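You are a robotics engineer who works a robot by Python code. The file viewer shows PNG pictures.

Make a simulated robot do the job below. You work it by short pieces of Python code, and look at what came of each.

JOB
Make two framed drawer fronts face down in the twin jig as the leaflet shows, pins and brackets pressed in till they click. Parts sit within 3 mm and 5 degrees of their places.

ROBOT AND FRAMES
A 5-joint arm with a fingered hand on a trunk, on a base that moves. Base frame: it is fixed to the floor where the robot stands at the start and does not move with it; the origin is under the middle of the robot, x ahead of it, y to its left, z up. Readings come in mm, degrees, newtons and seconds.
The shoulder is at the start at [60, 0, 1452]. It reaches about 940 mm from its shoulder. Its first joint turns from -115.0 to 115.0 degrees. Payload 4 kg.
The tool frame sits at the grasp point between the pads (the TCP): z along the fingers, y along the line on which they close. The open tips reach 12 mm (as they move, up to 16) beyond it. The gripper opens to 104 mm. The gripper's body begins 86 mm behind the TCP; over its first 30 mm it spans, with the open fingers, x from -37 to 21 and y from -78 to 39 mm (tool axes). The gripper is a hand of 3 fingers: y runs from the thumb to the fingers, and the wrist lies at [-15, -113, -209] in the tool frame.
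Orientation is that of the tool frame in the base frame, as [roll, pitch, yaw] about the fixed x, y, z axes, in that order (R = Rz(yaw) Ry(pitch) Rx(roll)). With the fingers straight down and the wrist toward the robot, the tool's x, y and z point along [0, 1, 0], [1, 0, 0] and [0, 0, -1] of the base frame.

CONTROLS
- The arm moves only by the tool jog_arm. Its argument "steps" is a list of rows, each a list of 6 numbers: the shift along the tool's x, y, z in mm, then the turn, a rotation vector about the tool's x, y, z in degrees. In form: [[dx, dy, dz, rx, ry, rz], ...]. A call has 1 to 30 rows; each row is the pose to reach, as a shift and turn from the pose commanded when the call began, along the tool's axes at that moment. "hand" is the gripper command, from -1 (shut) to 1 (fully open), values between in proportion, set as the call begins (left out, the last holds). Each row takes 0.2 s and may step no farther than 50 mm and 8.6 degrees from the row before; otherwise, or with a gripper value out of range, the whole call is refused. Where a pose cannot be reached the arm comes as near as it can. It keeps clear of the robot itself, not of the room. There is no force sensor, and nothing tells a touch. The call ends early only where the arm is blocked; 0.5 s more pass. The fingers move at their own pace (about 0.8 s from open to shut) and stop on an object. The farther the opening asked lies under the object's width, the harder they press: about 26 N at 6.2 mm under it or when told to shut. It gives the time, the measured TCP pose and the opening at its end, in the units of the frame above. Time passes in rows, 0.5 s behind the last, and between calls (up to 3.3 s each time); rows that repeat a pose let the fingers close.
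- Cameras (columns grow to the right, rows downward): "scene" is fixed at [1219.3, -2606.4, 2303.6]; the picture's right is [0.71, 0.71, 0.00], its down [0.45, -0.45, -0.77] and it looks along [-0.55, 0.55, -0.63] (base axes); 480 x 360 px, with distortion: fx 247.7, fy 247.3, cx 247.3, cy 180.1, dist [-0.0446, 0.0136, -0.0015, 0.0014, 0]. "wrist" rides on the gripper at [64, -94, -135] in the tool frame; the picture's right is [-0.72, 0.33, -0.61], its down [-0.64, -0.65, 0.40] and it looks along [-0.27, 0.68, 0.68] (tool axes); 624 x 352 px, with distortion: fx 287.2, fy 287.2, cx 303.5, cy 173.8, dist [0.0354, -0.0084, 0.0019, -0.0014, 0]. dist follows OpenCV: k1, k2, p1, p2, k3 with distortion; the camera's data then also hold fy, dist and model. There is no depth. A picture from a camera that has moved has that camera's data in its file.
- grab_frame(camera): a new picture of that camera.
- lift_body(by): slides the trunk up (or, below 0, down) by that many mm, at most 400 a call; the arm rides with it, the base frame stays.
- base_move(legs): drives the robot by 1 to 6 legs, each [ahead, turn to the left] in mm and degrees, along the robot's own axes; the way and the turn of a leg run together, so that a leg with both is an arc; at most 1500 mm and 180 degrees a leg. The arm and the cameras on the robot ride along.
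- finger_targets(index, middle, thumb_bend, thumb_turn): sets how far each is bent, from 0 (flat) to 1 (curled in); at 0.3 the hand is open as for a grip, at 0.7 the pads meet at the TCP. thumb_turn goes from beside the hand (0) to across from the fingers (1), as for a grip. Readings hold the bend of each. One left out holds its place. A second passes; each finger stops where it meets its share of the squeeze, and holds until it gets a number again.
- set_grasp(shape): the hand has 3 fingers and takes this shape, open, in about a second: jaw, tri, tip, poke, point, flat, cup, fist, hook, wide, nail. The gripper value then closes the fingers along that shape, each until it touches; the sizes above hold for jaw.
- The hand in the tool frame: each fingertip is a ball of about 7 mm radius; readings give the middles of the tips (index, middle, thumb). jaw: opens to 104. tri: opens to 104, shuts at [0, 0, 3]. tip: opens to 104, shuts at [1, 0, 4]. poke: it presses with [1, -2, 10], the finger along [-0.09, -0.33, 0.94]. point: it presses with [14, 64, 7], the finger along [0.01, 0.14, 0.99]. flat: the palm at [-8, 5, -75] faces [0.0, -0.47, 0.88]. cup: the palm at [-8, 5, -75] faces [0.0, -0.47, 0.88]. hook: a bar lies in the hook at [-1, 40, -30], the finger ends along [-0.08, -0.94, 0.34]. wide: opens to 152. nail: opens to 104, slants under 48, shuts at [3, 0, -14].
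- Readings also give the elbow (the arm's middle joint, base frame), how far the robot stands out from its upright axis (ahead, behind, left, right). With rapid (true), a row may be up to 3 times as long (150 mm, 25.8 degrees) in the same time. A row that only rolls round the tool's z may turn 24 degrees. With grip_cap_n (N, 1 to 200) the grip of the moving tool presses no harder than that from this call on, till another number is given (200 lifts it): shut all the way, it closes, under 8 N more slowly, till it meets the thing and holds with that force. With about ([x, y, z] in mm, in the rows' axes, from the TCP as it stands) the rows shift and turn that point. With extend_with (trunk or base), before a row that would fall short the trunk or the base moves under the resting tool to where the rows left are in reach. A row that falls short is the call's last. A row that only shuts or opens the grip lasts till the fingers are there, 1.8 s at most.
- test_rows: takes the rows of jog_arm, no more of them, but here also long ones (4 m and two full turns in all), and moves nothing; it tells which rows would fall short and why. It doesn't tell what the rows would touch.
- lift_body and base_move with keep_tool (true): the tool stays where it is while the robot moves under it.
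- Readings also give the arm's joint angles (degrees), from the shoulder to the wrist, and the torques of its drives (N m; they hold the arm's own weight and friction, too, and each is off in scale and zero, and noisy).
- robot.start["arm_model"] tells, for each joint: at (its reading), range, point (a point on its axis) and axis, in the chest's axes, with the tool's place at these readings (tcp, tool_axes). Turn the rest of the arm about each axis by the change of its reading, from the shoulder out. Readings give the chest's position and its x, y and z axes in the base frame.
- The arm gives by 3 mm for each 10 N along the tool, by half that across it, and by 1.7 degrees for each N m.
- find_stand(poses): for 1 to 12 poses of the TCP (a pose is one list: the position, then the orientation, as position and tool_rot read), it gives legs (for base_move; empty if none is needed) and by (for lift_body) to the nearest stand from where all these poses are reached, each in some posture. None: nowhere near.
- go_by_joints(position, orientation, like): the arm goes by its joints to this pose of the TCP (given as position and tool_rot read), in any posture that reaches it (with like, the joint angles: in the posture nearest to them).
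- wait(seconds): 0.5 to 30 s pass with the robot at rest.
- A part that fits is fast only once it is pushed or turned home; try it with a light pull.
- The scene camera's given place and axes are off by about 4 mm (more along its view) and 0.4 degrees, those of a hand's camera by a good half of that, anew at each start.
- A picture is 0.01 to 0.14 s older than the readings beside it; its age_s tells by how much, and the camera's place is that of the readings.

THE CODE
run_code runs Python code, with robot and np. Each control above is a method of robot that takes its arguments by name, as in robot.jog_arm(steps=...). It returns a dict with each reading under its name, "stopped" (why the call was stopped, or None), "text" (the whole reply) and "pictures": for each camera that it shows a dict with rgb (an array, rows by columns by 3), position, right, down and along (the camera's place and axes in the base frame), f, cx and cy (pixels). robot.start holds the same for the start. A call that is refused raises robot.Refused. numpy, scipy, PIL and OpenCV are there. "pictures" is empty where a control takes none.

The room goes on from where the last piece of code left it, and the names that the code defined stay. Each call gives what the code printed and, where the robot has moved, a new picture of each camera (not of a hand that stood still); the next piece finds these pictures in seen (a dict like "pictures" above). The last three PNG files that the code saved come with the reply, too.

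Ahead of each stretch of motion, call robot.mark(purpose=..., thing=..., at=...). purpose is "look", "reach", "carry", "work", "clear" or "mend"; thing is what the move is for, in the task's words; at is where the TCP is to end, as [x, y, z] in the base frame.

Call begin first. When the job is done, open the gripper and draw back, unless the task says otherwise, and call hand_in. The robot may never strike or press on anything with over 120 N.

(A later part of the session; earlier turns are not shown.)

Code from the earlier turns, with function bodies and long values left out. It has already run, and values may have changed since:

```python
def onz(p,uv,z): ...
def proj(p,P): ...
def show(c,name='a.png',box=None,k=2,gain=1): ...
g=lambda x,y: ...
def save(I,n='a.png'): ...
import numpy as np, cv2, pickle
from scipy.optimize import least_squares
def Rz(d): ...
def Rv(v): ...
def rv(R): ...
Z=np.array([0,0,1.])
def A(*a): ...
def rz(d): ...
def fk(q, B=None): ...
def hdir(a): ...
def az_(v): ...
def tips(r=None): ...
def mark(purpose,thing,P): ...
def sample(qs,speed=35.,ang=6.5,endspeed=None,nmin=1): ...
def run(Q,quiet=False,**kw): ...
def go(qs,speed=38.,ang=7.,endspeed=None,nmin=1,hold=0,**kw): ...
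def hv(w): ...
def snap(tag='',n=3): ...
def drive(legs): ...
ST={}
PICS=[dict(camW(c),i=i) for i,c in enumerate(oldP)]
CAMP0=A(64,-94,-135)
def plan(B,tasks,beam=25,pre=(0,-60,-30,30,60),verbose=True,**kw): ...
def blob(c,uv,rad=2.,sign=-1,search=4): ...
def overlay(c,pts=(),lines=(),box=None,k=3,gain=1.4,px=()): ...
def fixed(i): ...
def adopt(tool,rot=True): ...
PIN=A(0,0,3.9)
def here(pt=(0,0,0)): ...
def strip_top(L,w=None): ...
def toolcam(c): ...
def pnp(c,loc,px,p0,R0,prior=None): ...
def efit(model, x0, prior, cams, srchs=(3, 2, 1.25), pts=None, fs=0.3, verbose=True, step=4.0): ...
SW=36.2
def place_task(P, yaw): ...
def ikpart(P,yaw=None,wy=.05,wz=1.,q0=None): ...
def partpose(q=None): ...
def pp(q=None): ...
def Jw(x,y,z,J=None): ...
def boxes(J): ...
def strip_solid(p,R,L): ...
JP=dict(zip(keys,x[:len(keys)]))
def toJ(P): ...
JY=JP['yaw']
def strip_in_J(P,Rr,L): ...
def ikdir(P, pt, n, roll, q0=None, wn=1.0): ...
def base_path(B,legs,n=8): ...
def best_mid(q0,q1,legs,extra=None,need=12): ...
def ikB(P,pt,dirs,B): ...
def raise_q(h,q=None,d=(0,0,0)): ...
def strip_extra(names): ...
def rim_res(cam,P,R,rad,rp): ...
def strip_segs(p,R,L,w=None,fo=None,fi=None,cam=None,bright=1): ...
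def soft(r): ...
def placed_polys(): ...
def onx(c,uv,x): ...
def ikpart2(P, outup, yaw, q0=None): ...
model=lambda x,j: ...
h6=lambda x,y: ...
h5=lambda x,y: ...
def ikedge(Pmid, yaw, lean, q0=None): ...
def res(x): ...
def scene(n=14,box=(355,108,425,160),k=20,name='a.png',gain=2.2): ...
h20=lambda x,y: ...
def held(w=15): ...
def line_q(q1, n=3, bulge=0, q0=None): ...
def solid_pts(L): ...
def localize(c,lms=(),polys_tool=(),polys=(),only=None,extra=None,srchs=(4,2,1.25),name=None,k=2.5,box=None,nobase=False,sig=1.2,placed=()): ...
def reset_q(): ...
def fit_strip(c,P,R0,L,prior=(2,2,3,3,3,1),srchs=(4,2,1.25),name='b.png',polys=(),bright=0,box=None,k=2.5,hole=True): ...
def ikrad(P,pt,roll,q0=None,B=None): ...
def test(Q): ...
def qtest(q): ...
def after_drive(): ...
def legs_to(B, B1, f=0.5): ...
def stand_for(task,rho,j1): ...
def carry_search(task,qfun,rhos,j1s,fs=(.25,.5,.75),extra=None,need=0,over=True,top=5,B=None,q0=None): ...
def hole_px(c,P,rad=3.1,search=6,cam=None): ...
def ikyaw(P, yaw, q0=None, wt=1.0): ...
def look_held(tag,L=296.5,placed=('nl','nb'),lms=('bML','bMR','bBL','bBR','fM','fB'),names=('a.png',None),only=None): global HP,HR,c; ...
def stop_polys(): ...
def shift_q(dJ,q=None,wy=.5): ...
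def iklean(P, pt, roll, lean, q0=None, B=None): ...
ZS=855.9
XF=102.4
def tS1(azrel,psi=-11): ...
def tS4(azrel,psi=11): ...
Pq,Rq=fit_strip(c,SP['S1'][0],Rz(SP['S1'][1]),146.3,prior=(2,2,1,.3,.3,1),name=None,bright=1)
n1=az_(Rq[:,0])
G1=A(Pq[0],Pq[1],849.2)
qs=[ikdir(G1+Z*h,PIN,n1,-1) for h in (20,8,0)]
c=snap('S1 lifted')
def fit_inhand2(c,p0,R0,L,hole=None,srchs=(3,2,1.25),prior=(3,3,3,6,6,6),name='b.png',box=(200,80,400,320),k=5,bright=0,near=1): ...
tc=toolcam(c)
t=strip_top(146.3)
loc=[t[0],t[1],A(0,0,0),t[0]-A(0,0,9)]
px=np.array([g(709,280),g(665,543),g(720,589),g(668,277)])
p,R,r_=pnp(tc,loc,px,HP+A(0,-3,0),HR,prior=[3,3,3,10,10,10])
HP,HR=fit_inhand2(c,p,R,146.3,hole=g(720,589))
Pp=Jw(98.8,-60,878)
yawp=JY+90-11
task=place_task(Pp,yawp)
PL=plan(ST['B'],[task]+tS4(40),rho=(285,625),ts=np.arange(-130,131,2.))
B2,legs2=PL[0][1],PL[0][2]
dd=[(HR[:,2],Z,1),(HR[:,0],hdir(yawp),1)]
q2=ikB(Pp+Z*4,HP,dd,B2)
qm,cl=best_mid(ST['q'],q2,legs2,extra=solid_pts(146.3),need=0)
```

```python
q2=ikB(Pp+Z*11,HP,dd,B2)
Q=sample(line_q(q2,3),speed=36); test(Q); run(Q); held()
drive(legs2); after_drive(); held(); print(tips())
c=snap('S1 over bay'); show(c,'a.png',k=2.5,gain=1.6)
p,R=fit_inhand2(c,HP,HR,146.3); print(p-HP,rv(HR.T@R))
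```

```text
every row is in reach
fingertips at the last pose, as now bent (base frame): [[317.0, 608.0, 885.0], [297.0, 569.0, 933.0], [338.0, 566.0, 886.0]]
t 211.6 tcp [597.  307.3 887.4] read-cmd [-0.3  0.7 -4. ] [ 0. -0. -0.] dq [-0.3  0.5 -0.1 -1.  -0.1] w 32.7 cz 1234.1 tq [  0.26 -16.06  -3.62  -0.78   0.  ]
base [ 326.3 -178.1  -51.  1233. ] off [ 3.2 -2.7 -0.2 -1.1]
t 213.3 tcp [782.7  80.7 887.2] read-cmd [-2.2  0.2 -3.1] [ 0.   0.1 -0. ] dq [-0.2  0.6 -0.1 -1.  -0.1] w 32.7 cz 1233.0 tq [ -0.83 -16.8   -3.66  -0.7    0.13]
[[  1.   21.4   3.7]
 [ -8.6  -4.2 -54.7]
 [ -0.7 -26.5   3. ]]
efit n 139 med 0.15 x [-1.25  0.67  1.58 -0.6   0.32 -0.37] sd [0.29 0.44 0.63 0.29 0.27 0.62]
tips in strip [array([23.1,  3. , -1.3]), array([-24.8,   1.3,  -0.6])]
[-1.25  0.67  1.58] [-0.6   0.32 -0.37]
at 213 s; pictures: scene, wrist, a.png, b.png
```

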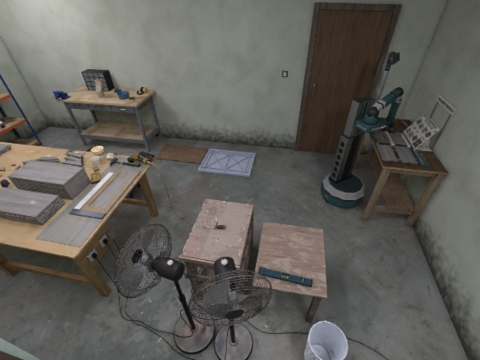

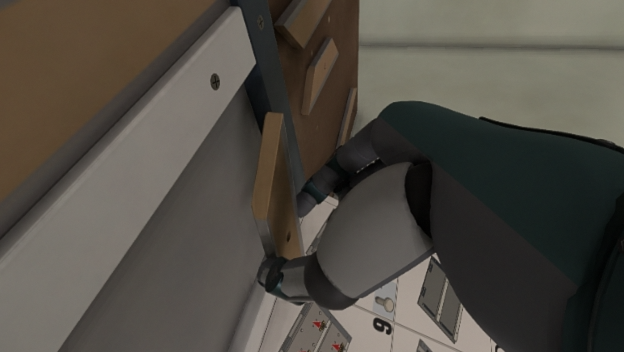

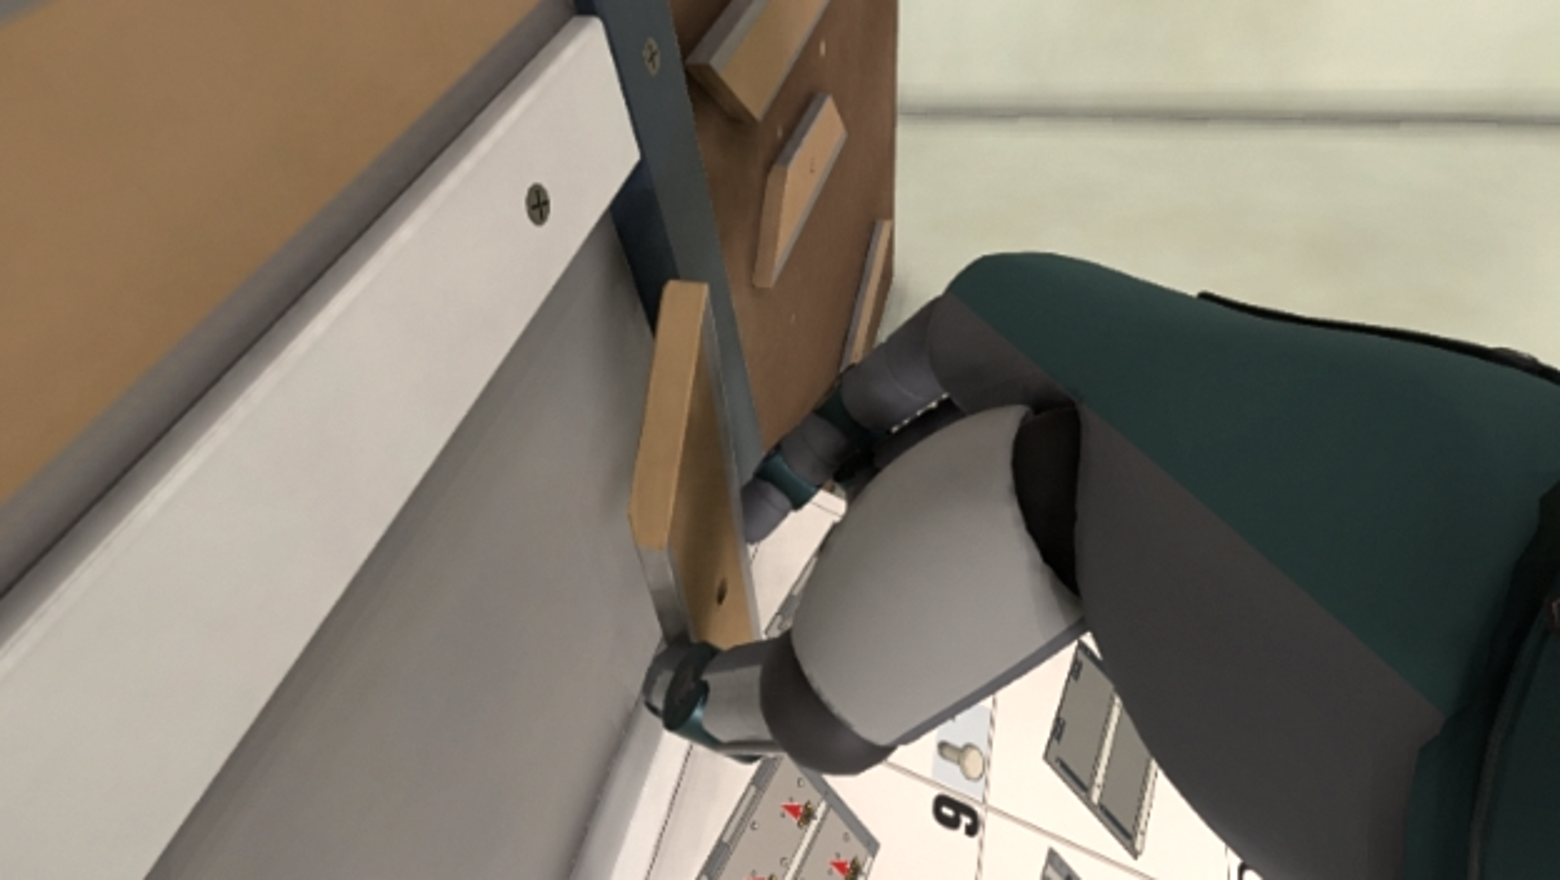

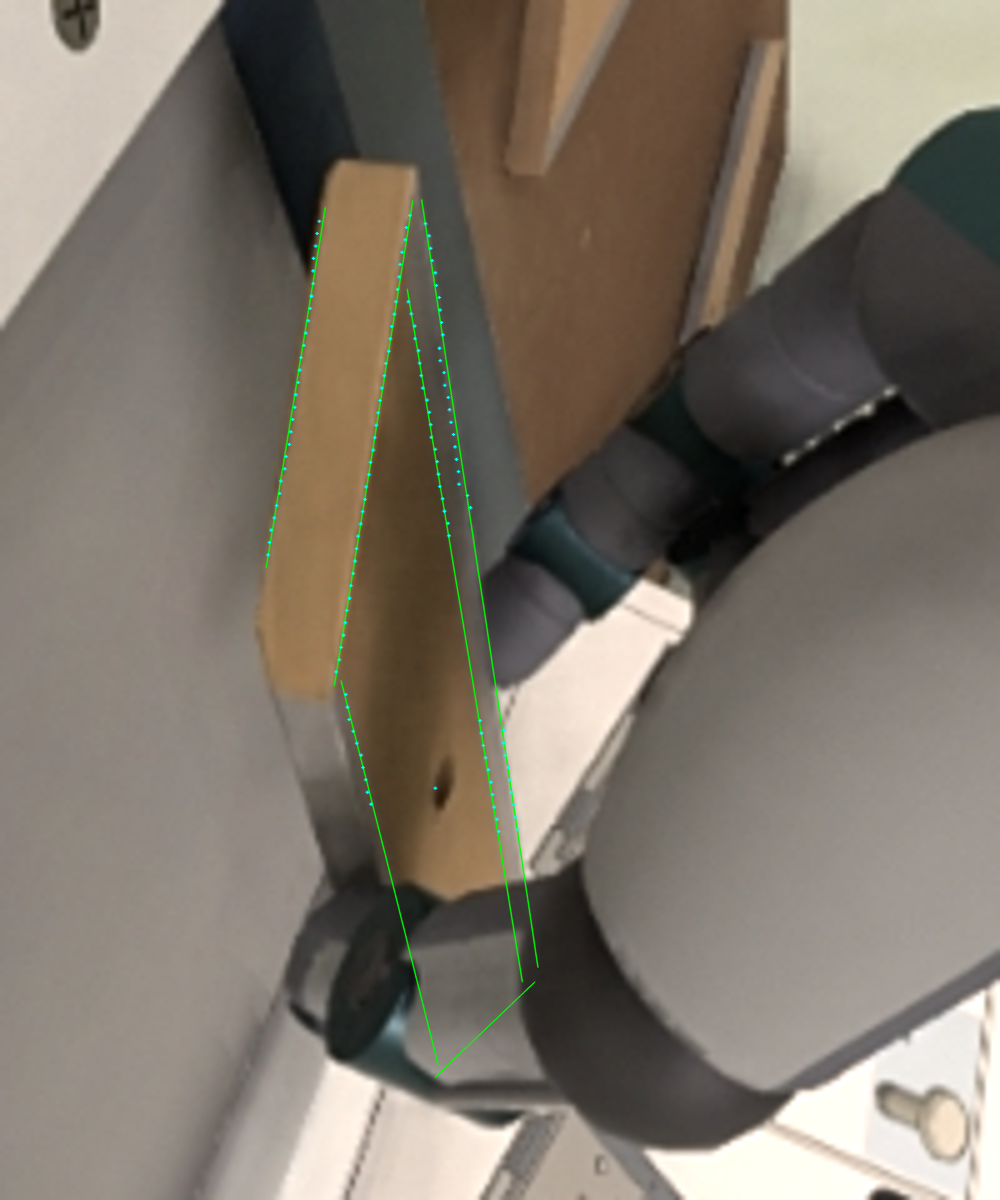

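```python
z5=lambda x,y,b=(200,80),k=5:(b[0]+(x+.5)/k-.5,b[1]+(y+.5)/k-.5)
def pnp_tips(c,loc,px,p0,R0,sx=.4):
    tc=toolcam(c); tp=tips(c['r'])[[0,2]]
    def res(x):
        p=p0+x[:3]; R=R0@Rv(x[3:]); a=(tp-p)@R
        return np.r_[((proj(tc,np.array(loc)@R.T+p)-px)/.3).ravel(),(a[0,0]+a[1,0]+.3)/2/sx,(a[:,1].mean()-.2)/1.,x[3:]/3]
    o=least_squares(res,np.zeros(6)); p,R=p0+o.x[:3],R0@Rv(o.x[3:]); print('res',o.fun.round(1),'tips',((tp-p)@R).round(1).tolist()); return p,R
t=strip_top(146.3)
p1,R1=pnp_tips(PICS[-2],[t[0],t[1],A(0,0,0)],np.array([z5(421,160),z5(333,686),z5(443,778)]),HP,HR)
p2,R2=pnp_tips(c,[t[0],t[1],A(0,0,0)],np.array([z5(418,168),z5(333,697),z5(444,784)]),HP,HR); print(p1,p2,rv(HR.T@R1),rv(HR.T@R2))
HP,HR=p2,R2
T=localize(c,['bML','fM'],polys_tool=[strip_solid(HP,HR,146.3)],polys=placed_polys(),placed=['nb'],extra=strip_extra(['L2','S4']),name='a.png'); adopt(T); pp(); print(toJ(partpose()[0])); strip_in_J(*partpose(),146.3)
```

```text
res [ 0.1 -1.3 -0.1  0.7 -0.3  1.3 -2.2  0.8 -0.   0.2 -0.3] tips [[22.9, 2.1, -1.0], [-25.0, -0.1, -0.5]]
res [ 0.1 -1.  -0.1  0.6 -0.2  0.8 -1.3  1.3 -0.1  0.3 -0.1] tips [[23.3, 2.4, -1.1], [-24.6, 0.6, -0.7]]
[-1.05 -1.53  3.56] [-1.56 -1.88  3.74] [-0.13  0.64 -0.91] [-0.22  0.77 -0.34]
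[('bML', [-2.3, -2.6])]
efit n 288 med 0.14 x [ 1.41  0.32  0.39  0.27 -0.05  0.22] sd [0.07 0.18 0.08 0.04 0.06 0.05]
dp [-1.1  0.7 -0.6] dR [ 0.74 -0.41  0.44]
part [787.6  78.7 887. ] yaw 80.03 tilt (x up, y up) [ 0.  -0.5]
[103.15 -63.27 886.97]
corners in jig frame [[34.9, -31.4, 886.3], [63.4, -73.9, 886.6], [135.9, -88.1, 887.3], [178.4, -59.6, 887.6]]
at 213 s; pictures: a.png
```

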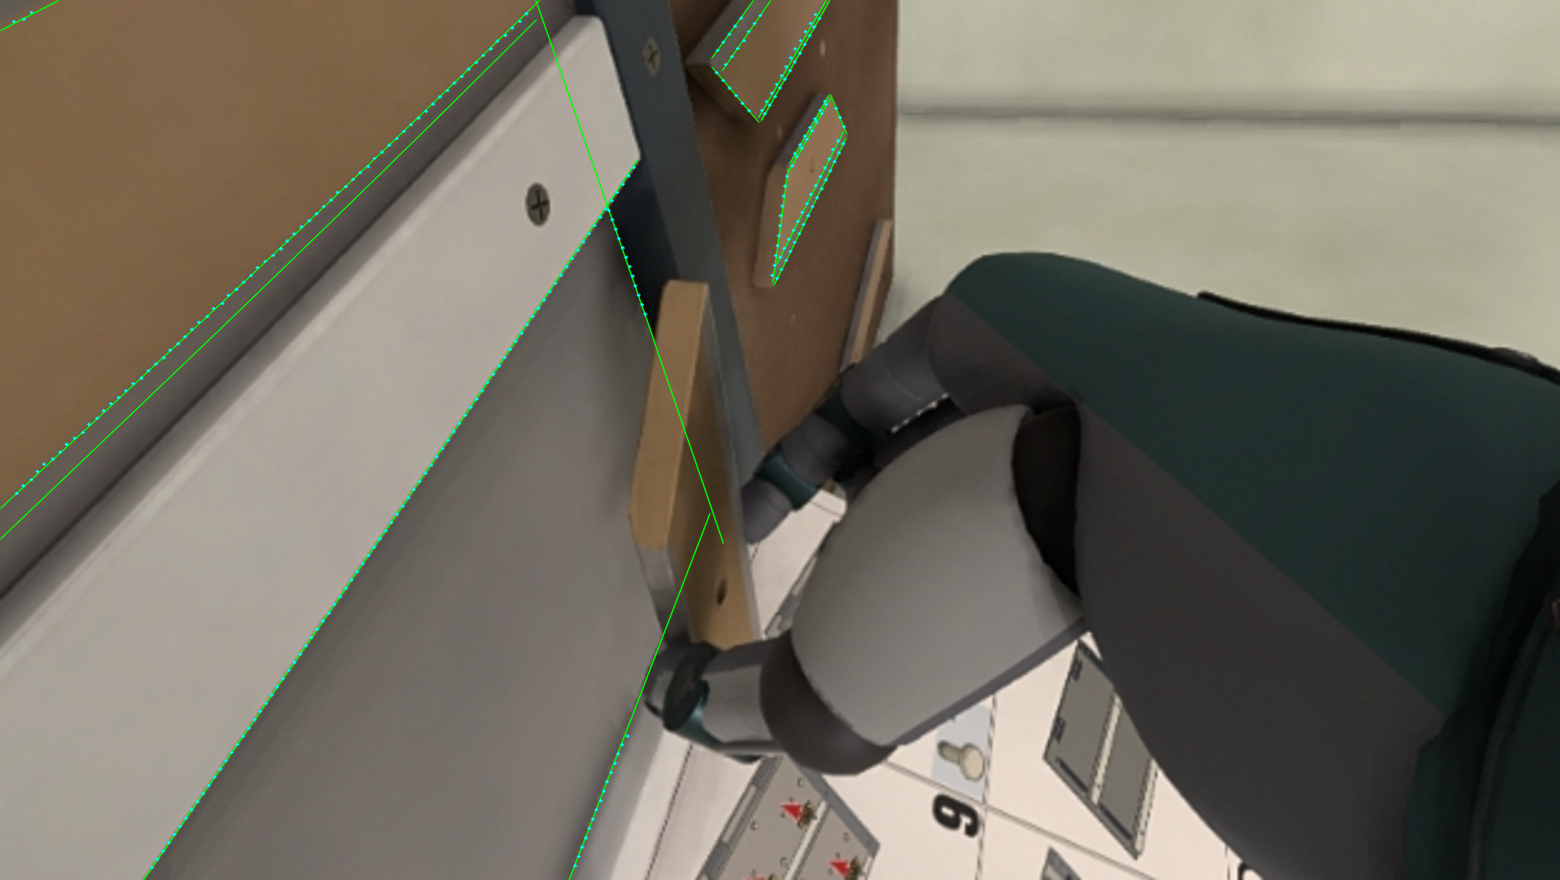

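```python
q1=ikpart(Jw(98.4,-69,873.5),JY+90-12.5,wy=.6); pp(q1); strip_in_J(*partpose(q1),146.3)
go([q1],speed=7,endspeed=2); held()
c=snap('S1 low'); print(tips())
T=localize(c,['bML','fM'],polys_tool=[strip_solid(HP,HR,146.3)],polys=placed_polys(),placed=['nb'],extra=strip_extra(['L2','S4']),name='a.png'); adopt(T); pp(); strip_in_J(*partpose(),146.3)
tc=toolcam(c); save(overlay(tc,pts=np.array([t[0],t[1],A(0,0,0)])@HR.T+HP,box=(200,80,400,320),k=5,gain=1.7),'b.png')
```

```text
part [783.   72.9 873.5] yaw 79.43 tilt (x up, y up) [0.1 0.2]
corners in jig frame [[30.4, -36.4, 873.7], [58.5, -79.2, 873.6], [130.9, -94.2, 873.4], [173.7, -66.1, 873.3]]
t 214.9 tcp [775.8  77.8 873. ] read-cmd [-3.8  2.5 -2.2] [-0.7 -0.1 -0. ] dq [-0.2  0.6 -0.1 -0.8 -0.4] w 32.7 cz 1233.5 tq [ -0.29 -16.79  -3.62  -0.75   0.11]
[[  1.   21.4   3.7]
 [ -8.6  -4.2 -54.7]
 [ -0.7 -26.5   3. ]]
[('bML', [-3.7, -4.2])]
efit n 327 med 0.17 x [ 2.06  0.1   1.24  0.34 -0.14  0.21] sd [0.05 0.17 0.06 0.04 0.07 0.05]
dp [-2.1  2.9 -0.8] dR [ 0.45 -0.67  0.68]
part [781.9  75.  873.4] yaw 79.67 tilt (x up, y up) [-0.1 -0.2]
corners in jig frame [[29.3, -34.6, 873.1], [57.6, -77.2, 873.3], [130.0, -91.9, 873.5], [172.7, -63.6, 873.5]]
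at 215 s; pictures: scene, wrist, a.png, b.png
```

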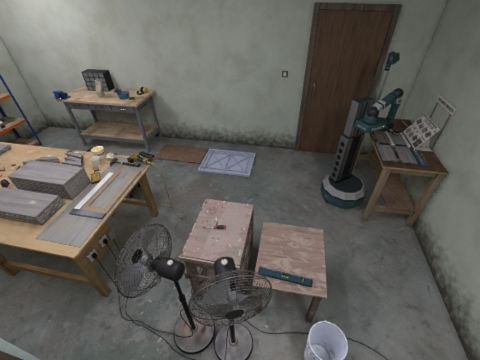

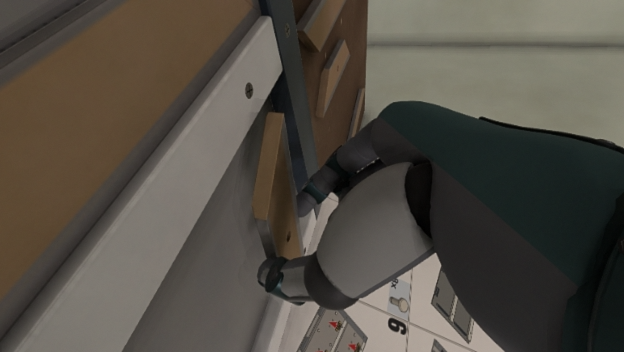

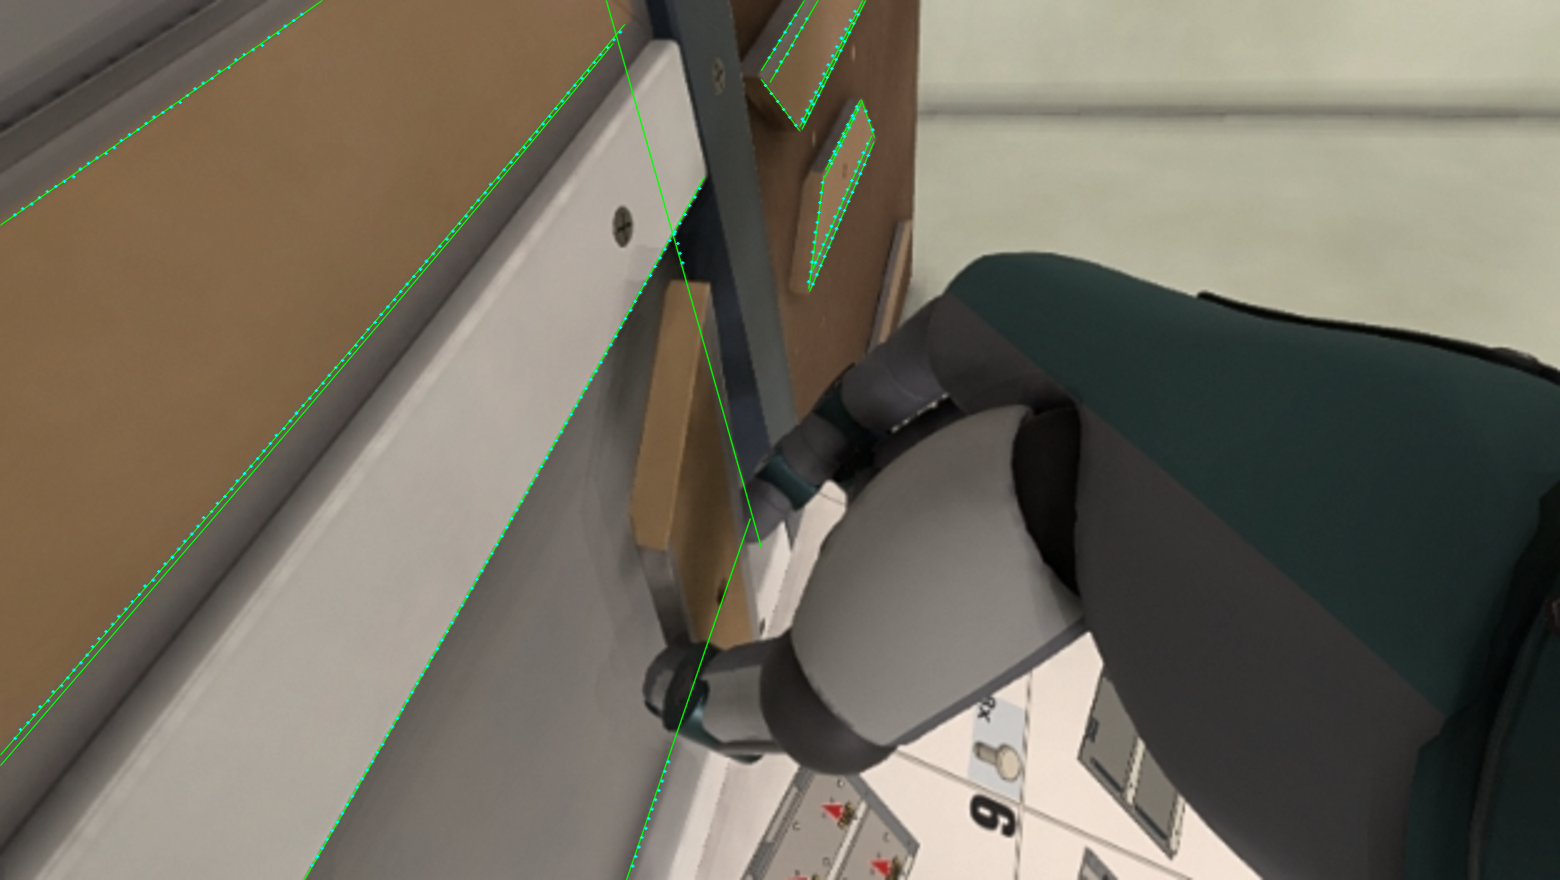

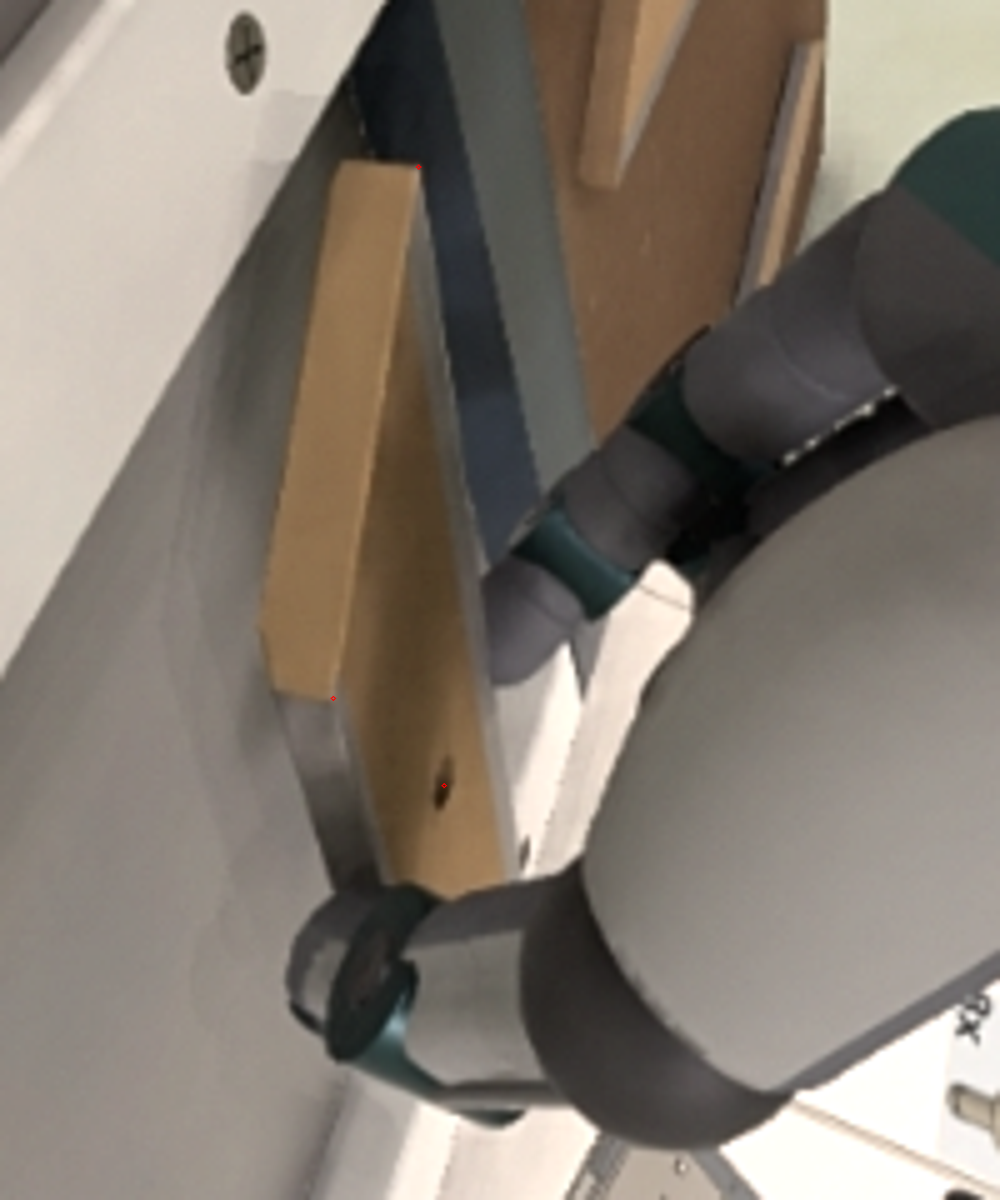

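```python
hJ=toJ(partpose()[0]); 
qa=ikpart(Jw(hJ[0]+1.3,hJ[1],871.5),JY+90-12.5,wy=.6); qb=ikpart(Jw(hJ[0]+1.3,hJ[1],864),JY+90-12.5,wy=.6); qc=ikpart(Jw(hJ[0]+1.3,hJ[1],856.4),JY+90-12.5,wy=.6)
go([qa,qb,qc],speed=5,endspeed=2); held()
c=snap('S1 down'); print(tips())
T=localize(c,['bML','fM'],polys_tool=[strip_solid(HP,HR,146.3)],polys=placed_polys(),placed=['nb'],extra=strip_extra(['L2','S4']),name='a.png'); adopt(T); pp(); strip_in_J(*partpose(),146.3)
tc=toolcam(c); save(overlay(tc,pts=np.array([t[0],t[1],A(0,0,0)])@HR.T+HP,box=(200,80,400,320),k=5,gain=1.7),'b.png')
```

```text
t 216.6 tcp [779.2  76.5 857.2] read-cmd [-0.6 -1.  -0.9] [-0.1  0.1 -0.2] dq [-0.2  0.6 -0.1 -1.2 -0.2] w 32.7 cz 1233.5 tq [ -0.02 -16.37  -3.7   -0.6    0.07]
[[  1.   21.4   3.7]
 [ -8.6  -4.2 -54.7]
 [ -0.7 -26.5   3. ]]
[('bML', [-1.7, -1.5]), ('fM', [-3.3, -0.7])]
efit n 343 med 0.21 x [ 1.22  0.86  0.31  0.36 -0.08  0.21] sd [0.07 0.16 0.05 0.04 0.05 0.06]
dp [-2.1  2.6  0.1] dR [ 0.74 -0.67  0.63]
part [783.3  74.8 857.2] yaw 79.26 tilt (x up, y up) [0.4 0.2]
corners in jig frame [[30.8, -34.3, 857.6], [58.8, -77.2, 857.2], [131.1, -92.4, 857.0], [174.0, -64.4, 857.1]]
at 217 s; pictures: scene, wrist, a.png, b.png
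```

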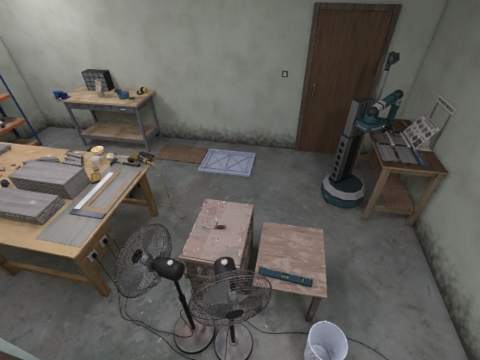

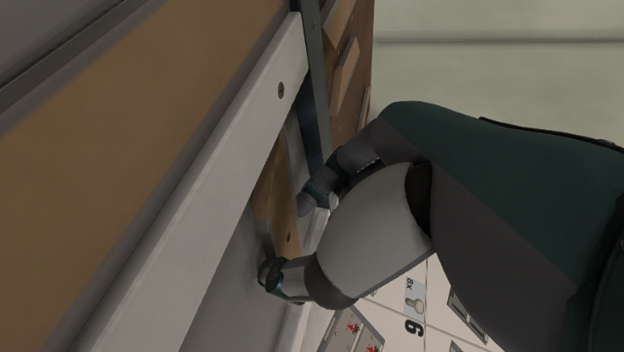

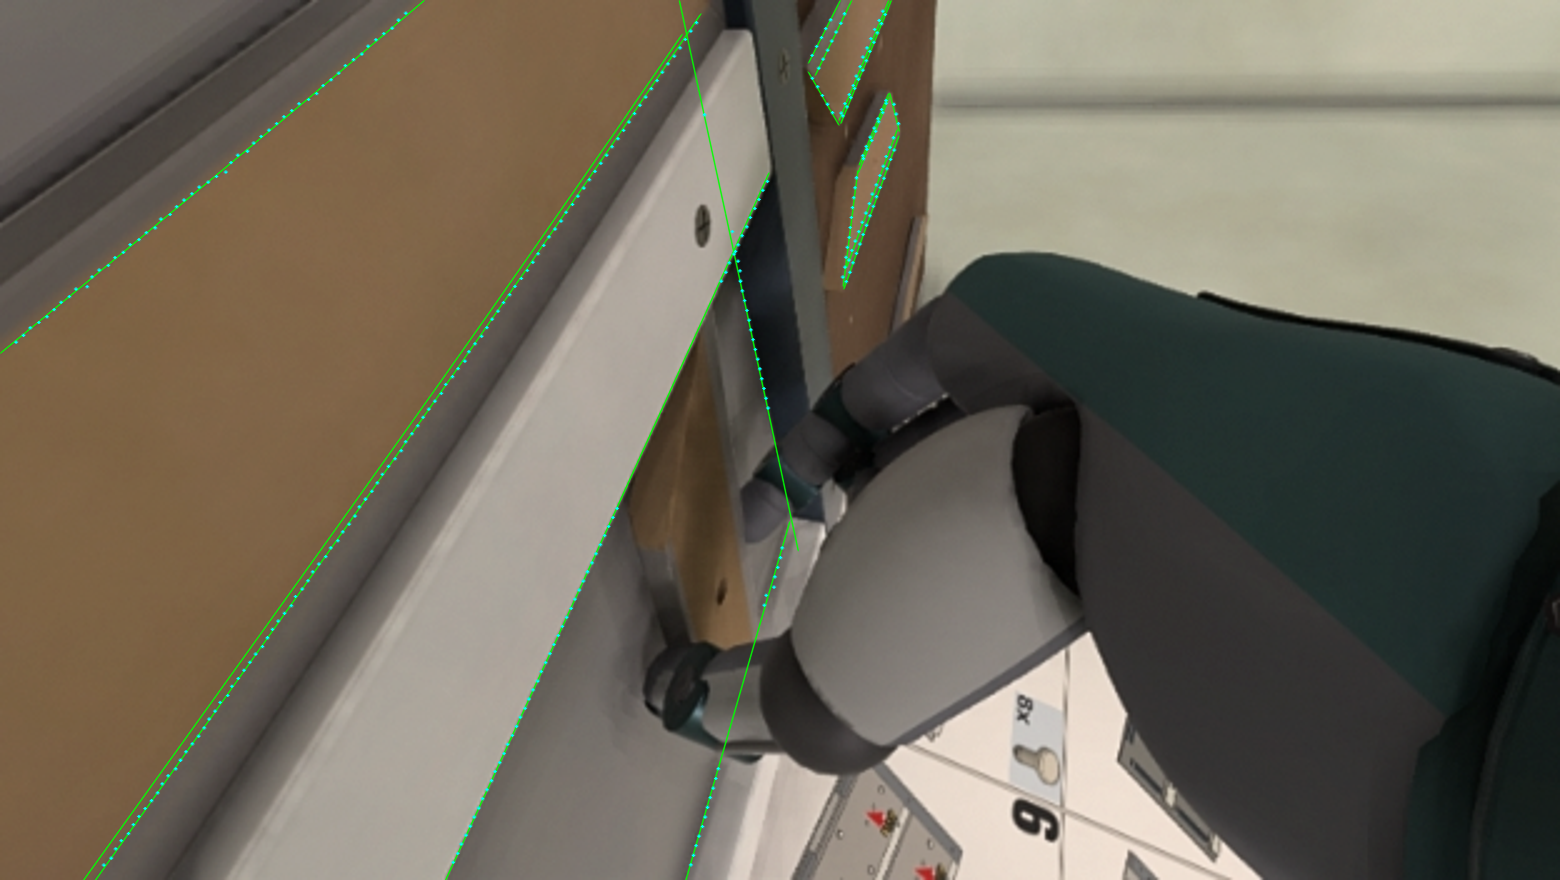

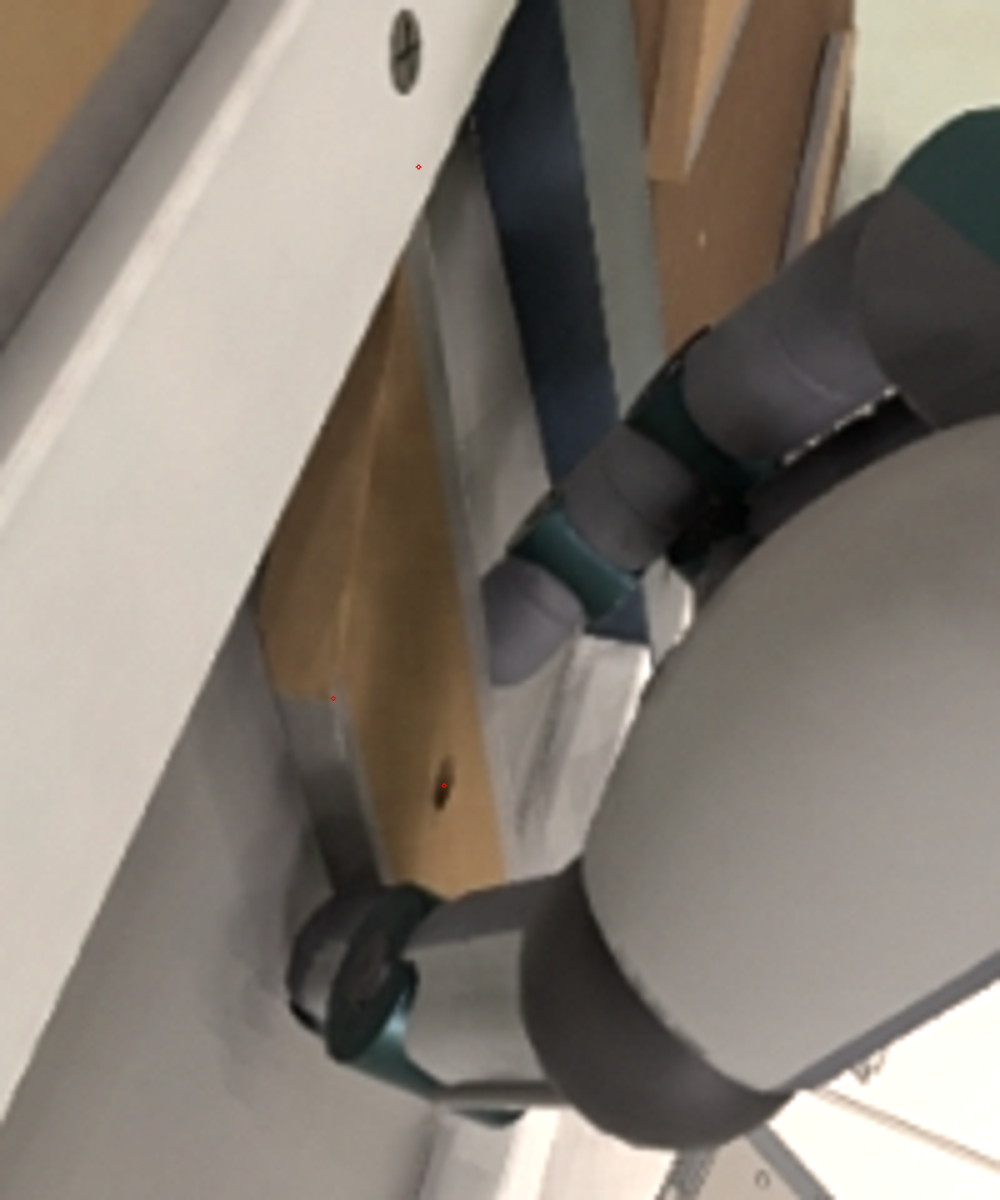

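```python
TH=A(-.3,-38,2.7); IX=A(.5,37,4.2); n0=80.
t0=toJ(here(TH)); print(t0)
q_dn=shift_q((0,0,-.8))
W=[(t0[0]+3,t0[1],856.8,-7),(99,-98,856.5,-14),(98.8,-92,856.3,-14),(96.5,-77,856.3,-14),(93.5,-62,856.3,-14)]
qs=[];q=ST['q']
for x,y,z,r_ in W: q=ikdir(Jw(x,y,z),TH,n0,r_,q0=q); qs.append(q); p,R=fk(q); print(q,toJ(p+R@IX),toJ(p+R@CAMP0))
qtest(qs[1]); qtest(qs[-1])
```

```text
[  90.41 -102.24  855.89]
[-88.66  61.83 122.95 -66.23 -55.78] [108.37 -29.12 864.35] [ -60.61 -134.27  895.34]
[-88.5   66.1  121.9  -77.56 -54.22] [113.79 -26.36 873.13] [ -58.33 -130.93  876.4 ]
[-88.99  65.65 121.48 -76.06 -53.46] [113.57 -20.35 872.92] [ -58.05 -125.64  878.63]
[-90.3   64.52 120.59 -72.46 -51.47] [111.2   -5.33 872.9 ] [ -58.93 -112.49  884.82]
[-91.62  63.55 119.62 -69.05 -49.52] [108.14   9.69 872.87] [-60.32 -99.29 890.66]
[-88.5   66.1  121.9  -77.56 -54.22] every row is in reach
[-91.62  63.55 119.62 -69.05 -49.52] every row is in reach
at 217 s; pictures: scene, wrist
```

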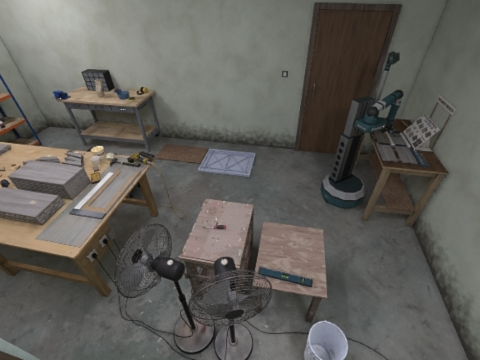

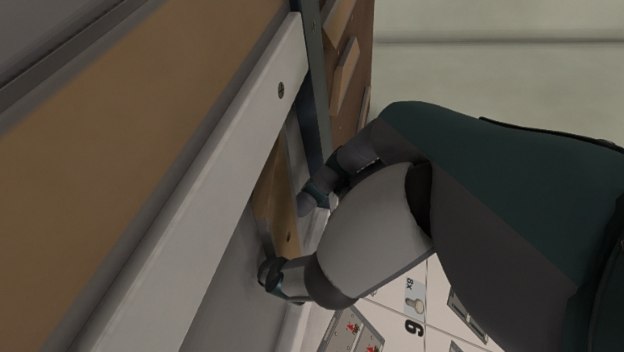

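```python
W=[(t0[0]+3,t0[1],856.8,74,-5),(99,-99,856.5,66,-12),(98.8,-92,856.3,65,-13),(96.5,-77,856.3,65,-13),(93.5,-62,856.3,65,-13)]
qs=[];q=ST['q']
for x,y,z,n_,r_ in W: q=ikdir(Jw(x,y,z),TH,n_,r_,q0=q); qs.append(q); p,R=fk(q); print(q,toJ(p+R@IX),toJ(p+R@CAMP0))
mark('work','short strip: slide it against the fence',Jw(110,-10,866))
Q=[q_dn,q_dn]+list(sample(qs[:2],speed=12,ang=5,endspeed=6)); run(Q,hand=hv(60),quiet=True)
go(qs[2:],speed=8,endspeed=3)
c=snap('S1 push1'); show(c,'b.png',k=2.5,gain=1.6); print(tips())
Pg=Jw(96,-37,ZS); Rg=Rz(JY+80)
T=localize(c,['bML','fM','bBL'],polys=placed_polys()+[strip_solid(Pg,Rg,146.3)],placed=['nb'],extra=strip_extra(['L2','S4']),name='a.png'); adopt(T); print(toJ(here(tips()[2])))
```

```text
[-87.81  57.49 121.36 -52.31 -47.97] [115.72 -30.78 861.66] [ -53.33 -121.86  922.49]
[-86.51  57.89 120.72 -54.85 -37.61] [130.39 -32.31 870.43] [ -46.36 -110.6   926.98]
[-86.92  57.95 120.11 -54.48 -35.56] [131.2  -26.07 871.52] [ -45.66 -103.74  928.58]
[-88.24  57.75 118.77 -52.18 -33.82] [128.86 -11.05 871.51] [-45.99 -90.6  932.08]
[-89.57  57.61 117.44 -50.01 -32.08] [125.82   3.97 871.52] [-46.97 -77.46 935.43]
t 222.3 tcp [791.4 111.7 867.3] read-cmd [-0.6 -1.8  0.2] [-0.7  0.4 -0.3] dq [-0.1  0.2  0.1 -0.6 -0.2] w 62.5 cz 1233.5 tq [ -0.71 -15.38  -3.77  -0.23   0.41]
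[[  0.4  37.3   4.4]
 [ -8.9  -3.8 -48. ]
 [  0.7 -41.3   3.1]]
[('bML', [-1.4, -0.0])]
efit n 271 med 0.16 x [ 0.53  0.11  0.03  0.28 -0.12 -0.04] sd [0.07 0.1  0.09 0.04 0.06 0.04]
dp [-2.6  1.3  0.7] dR [ 0.4  -0.45  0.32]
[ 90.74 -65.7  855.73]
at 222 s; pictures: scene, wrist, b.png, a.png
```

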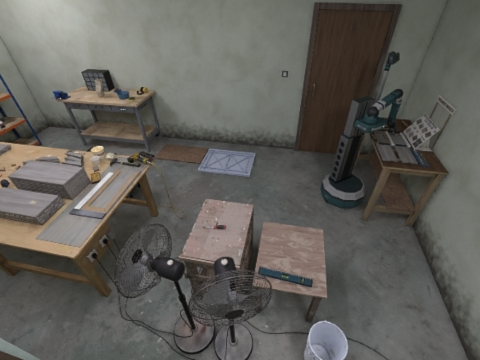

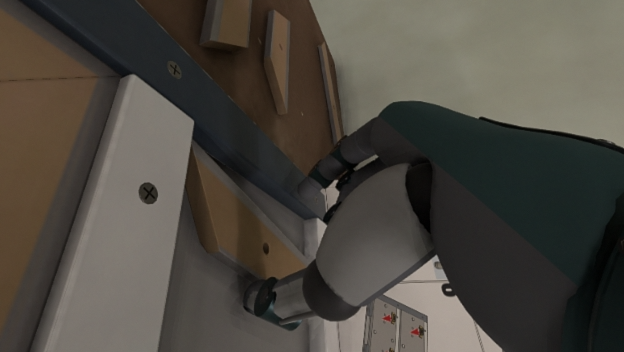

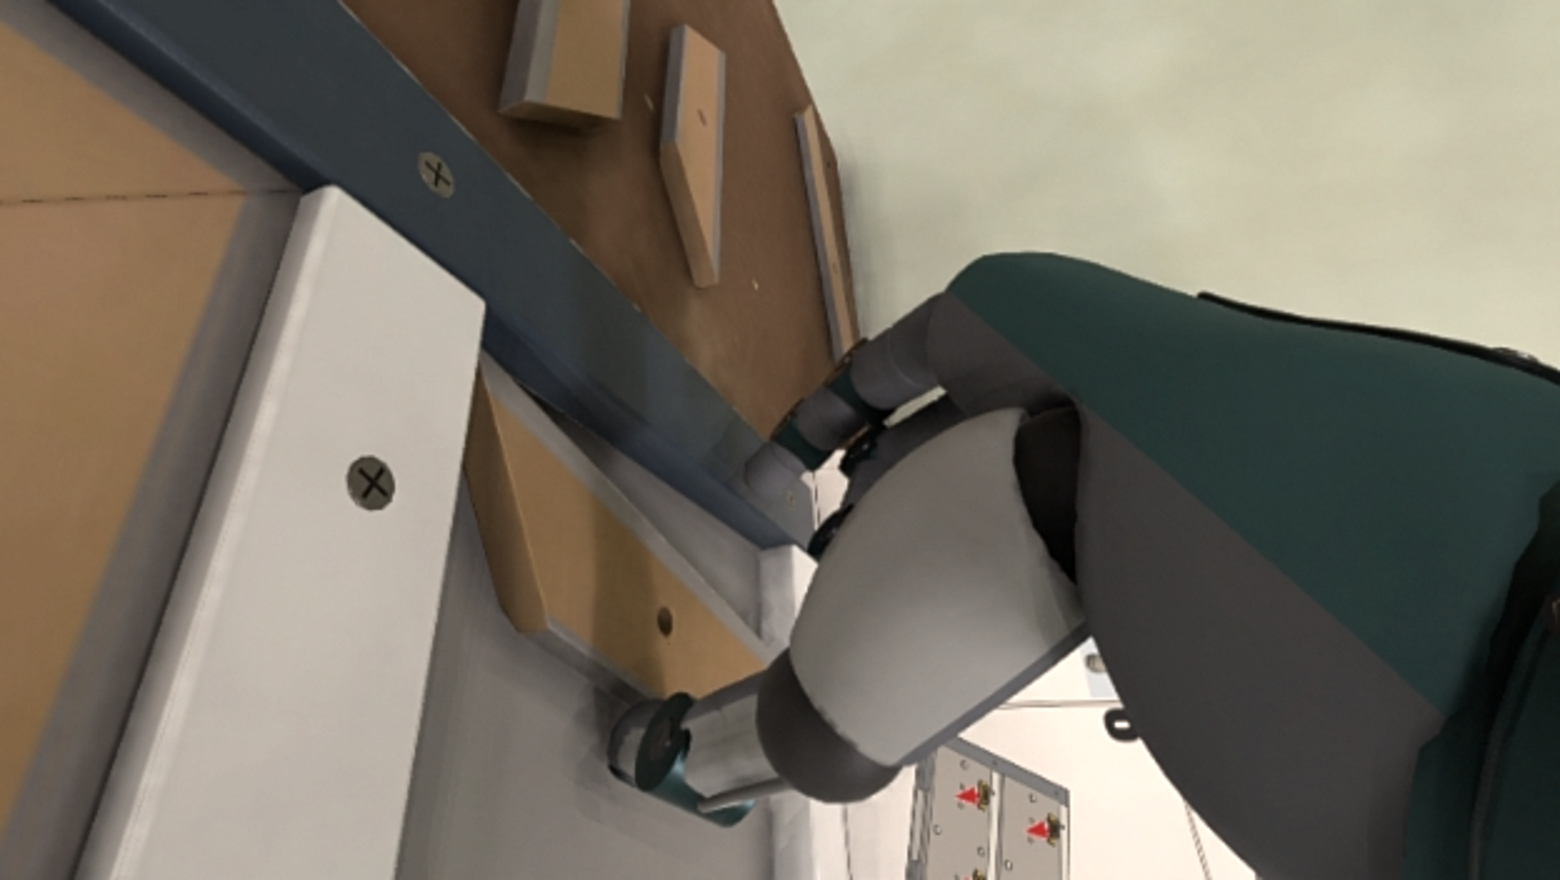

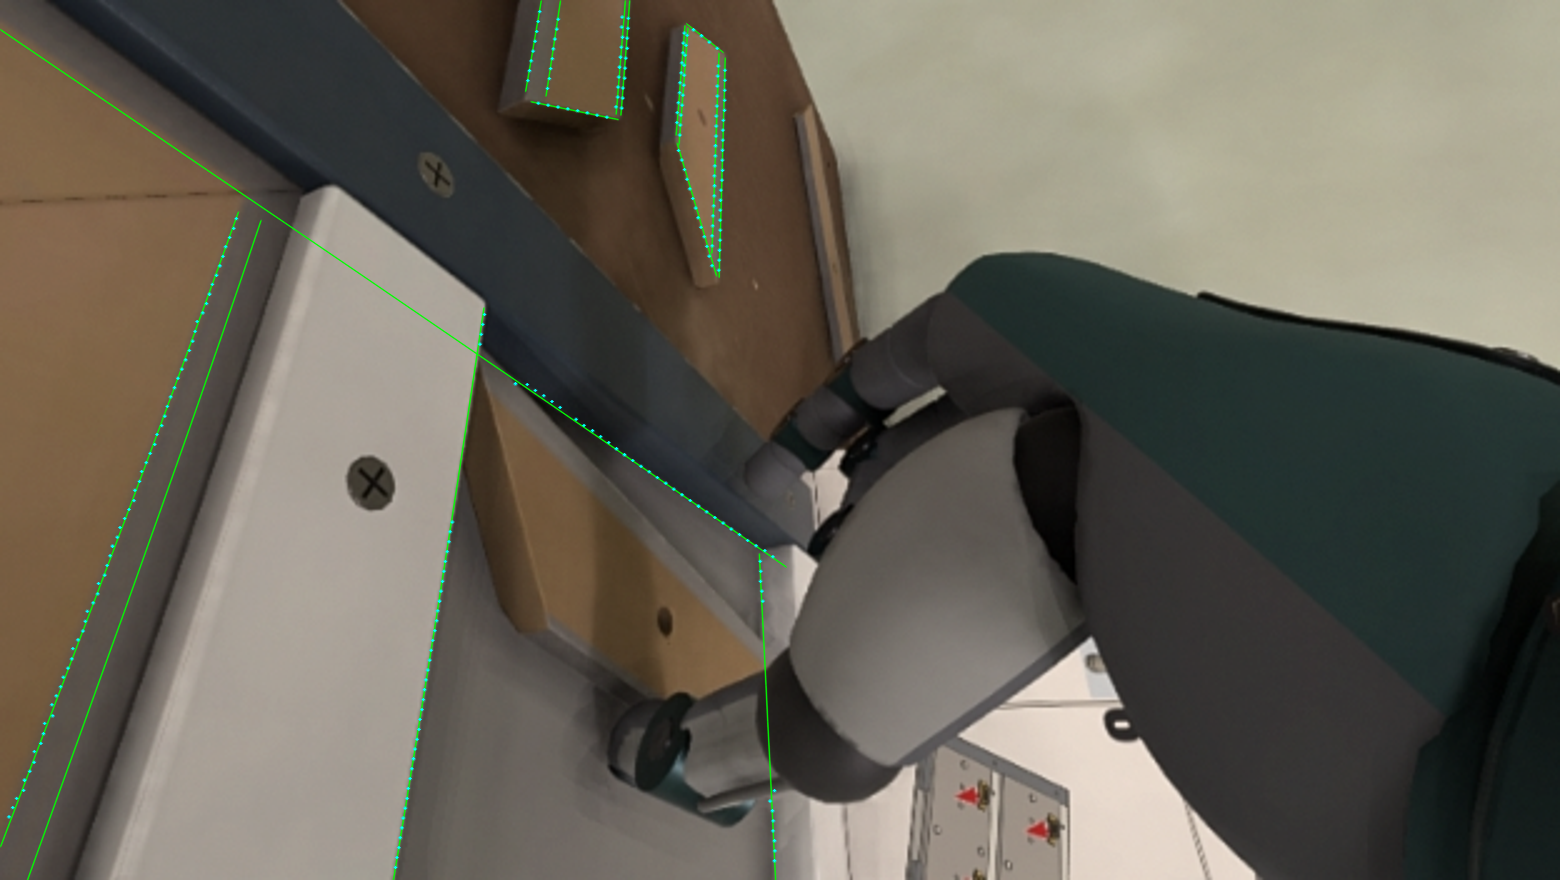

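```python
f_=fixed(c); h=onz(f_,g(665,621),ZS); a=onz(f_,g(548,628),ZS); print(toJ(h),toJ(a), az_(a-h)-JY)
def bar_polys(): return [np.array([Jw(x,y,z) for x in b[:2] for y in b[2:4] for z in (848,b[4])]) for k,b in boxes(JP).items() if k=='barM']
Pg,Rg=fit_strip(c,h,Rz(JY+90-16),146.3,prior=(2,2,.3,.3,.3,5),srchs=(6,3,1.25),polys=bar_polys(),box=(150,100,400,352),k=4)
```

```text
[ 98.42 -40.05 855.9 ] [ 57.83 -48.5  855.9 ] -168.23053178761646
efit n 144 med 0.1 x [-0.62  0.06  0.29 -0.08 -0.35  1.79] sd [0.33 0.15 0.21 0.22 0.2  0.25]
hole J [ 97.8  -39.97 856.19] yaw J 75.79 tilt (x up, y up) [ 0.3 -0.1]
corners in jig frame [[31.3, -4.5, 856.2], [57.5, -48.5, 856.0], [129.2, -66.6, 856.1], [173.1, -40.4, 856.4]]
at 222 s; pictures: b.png
```

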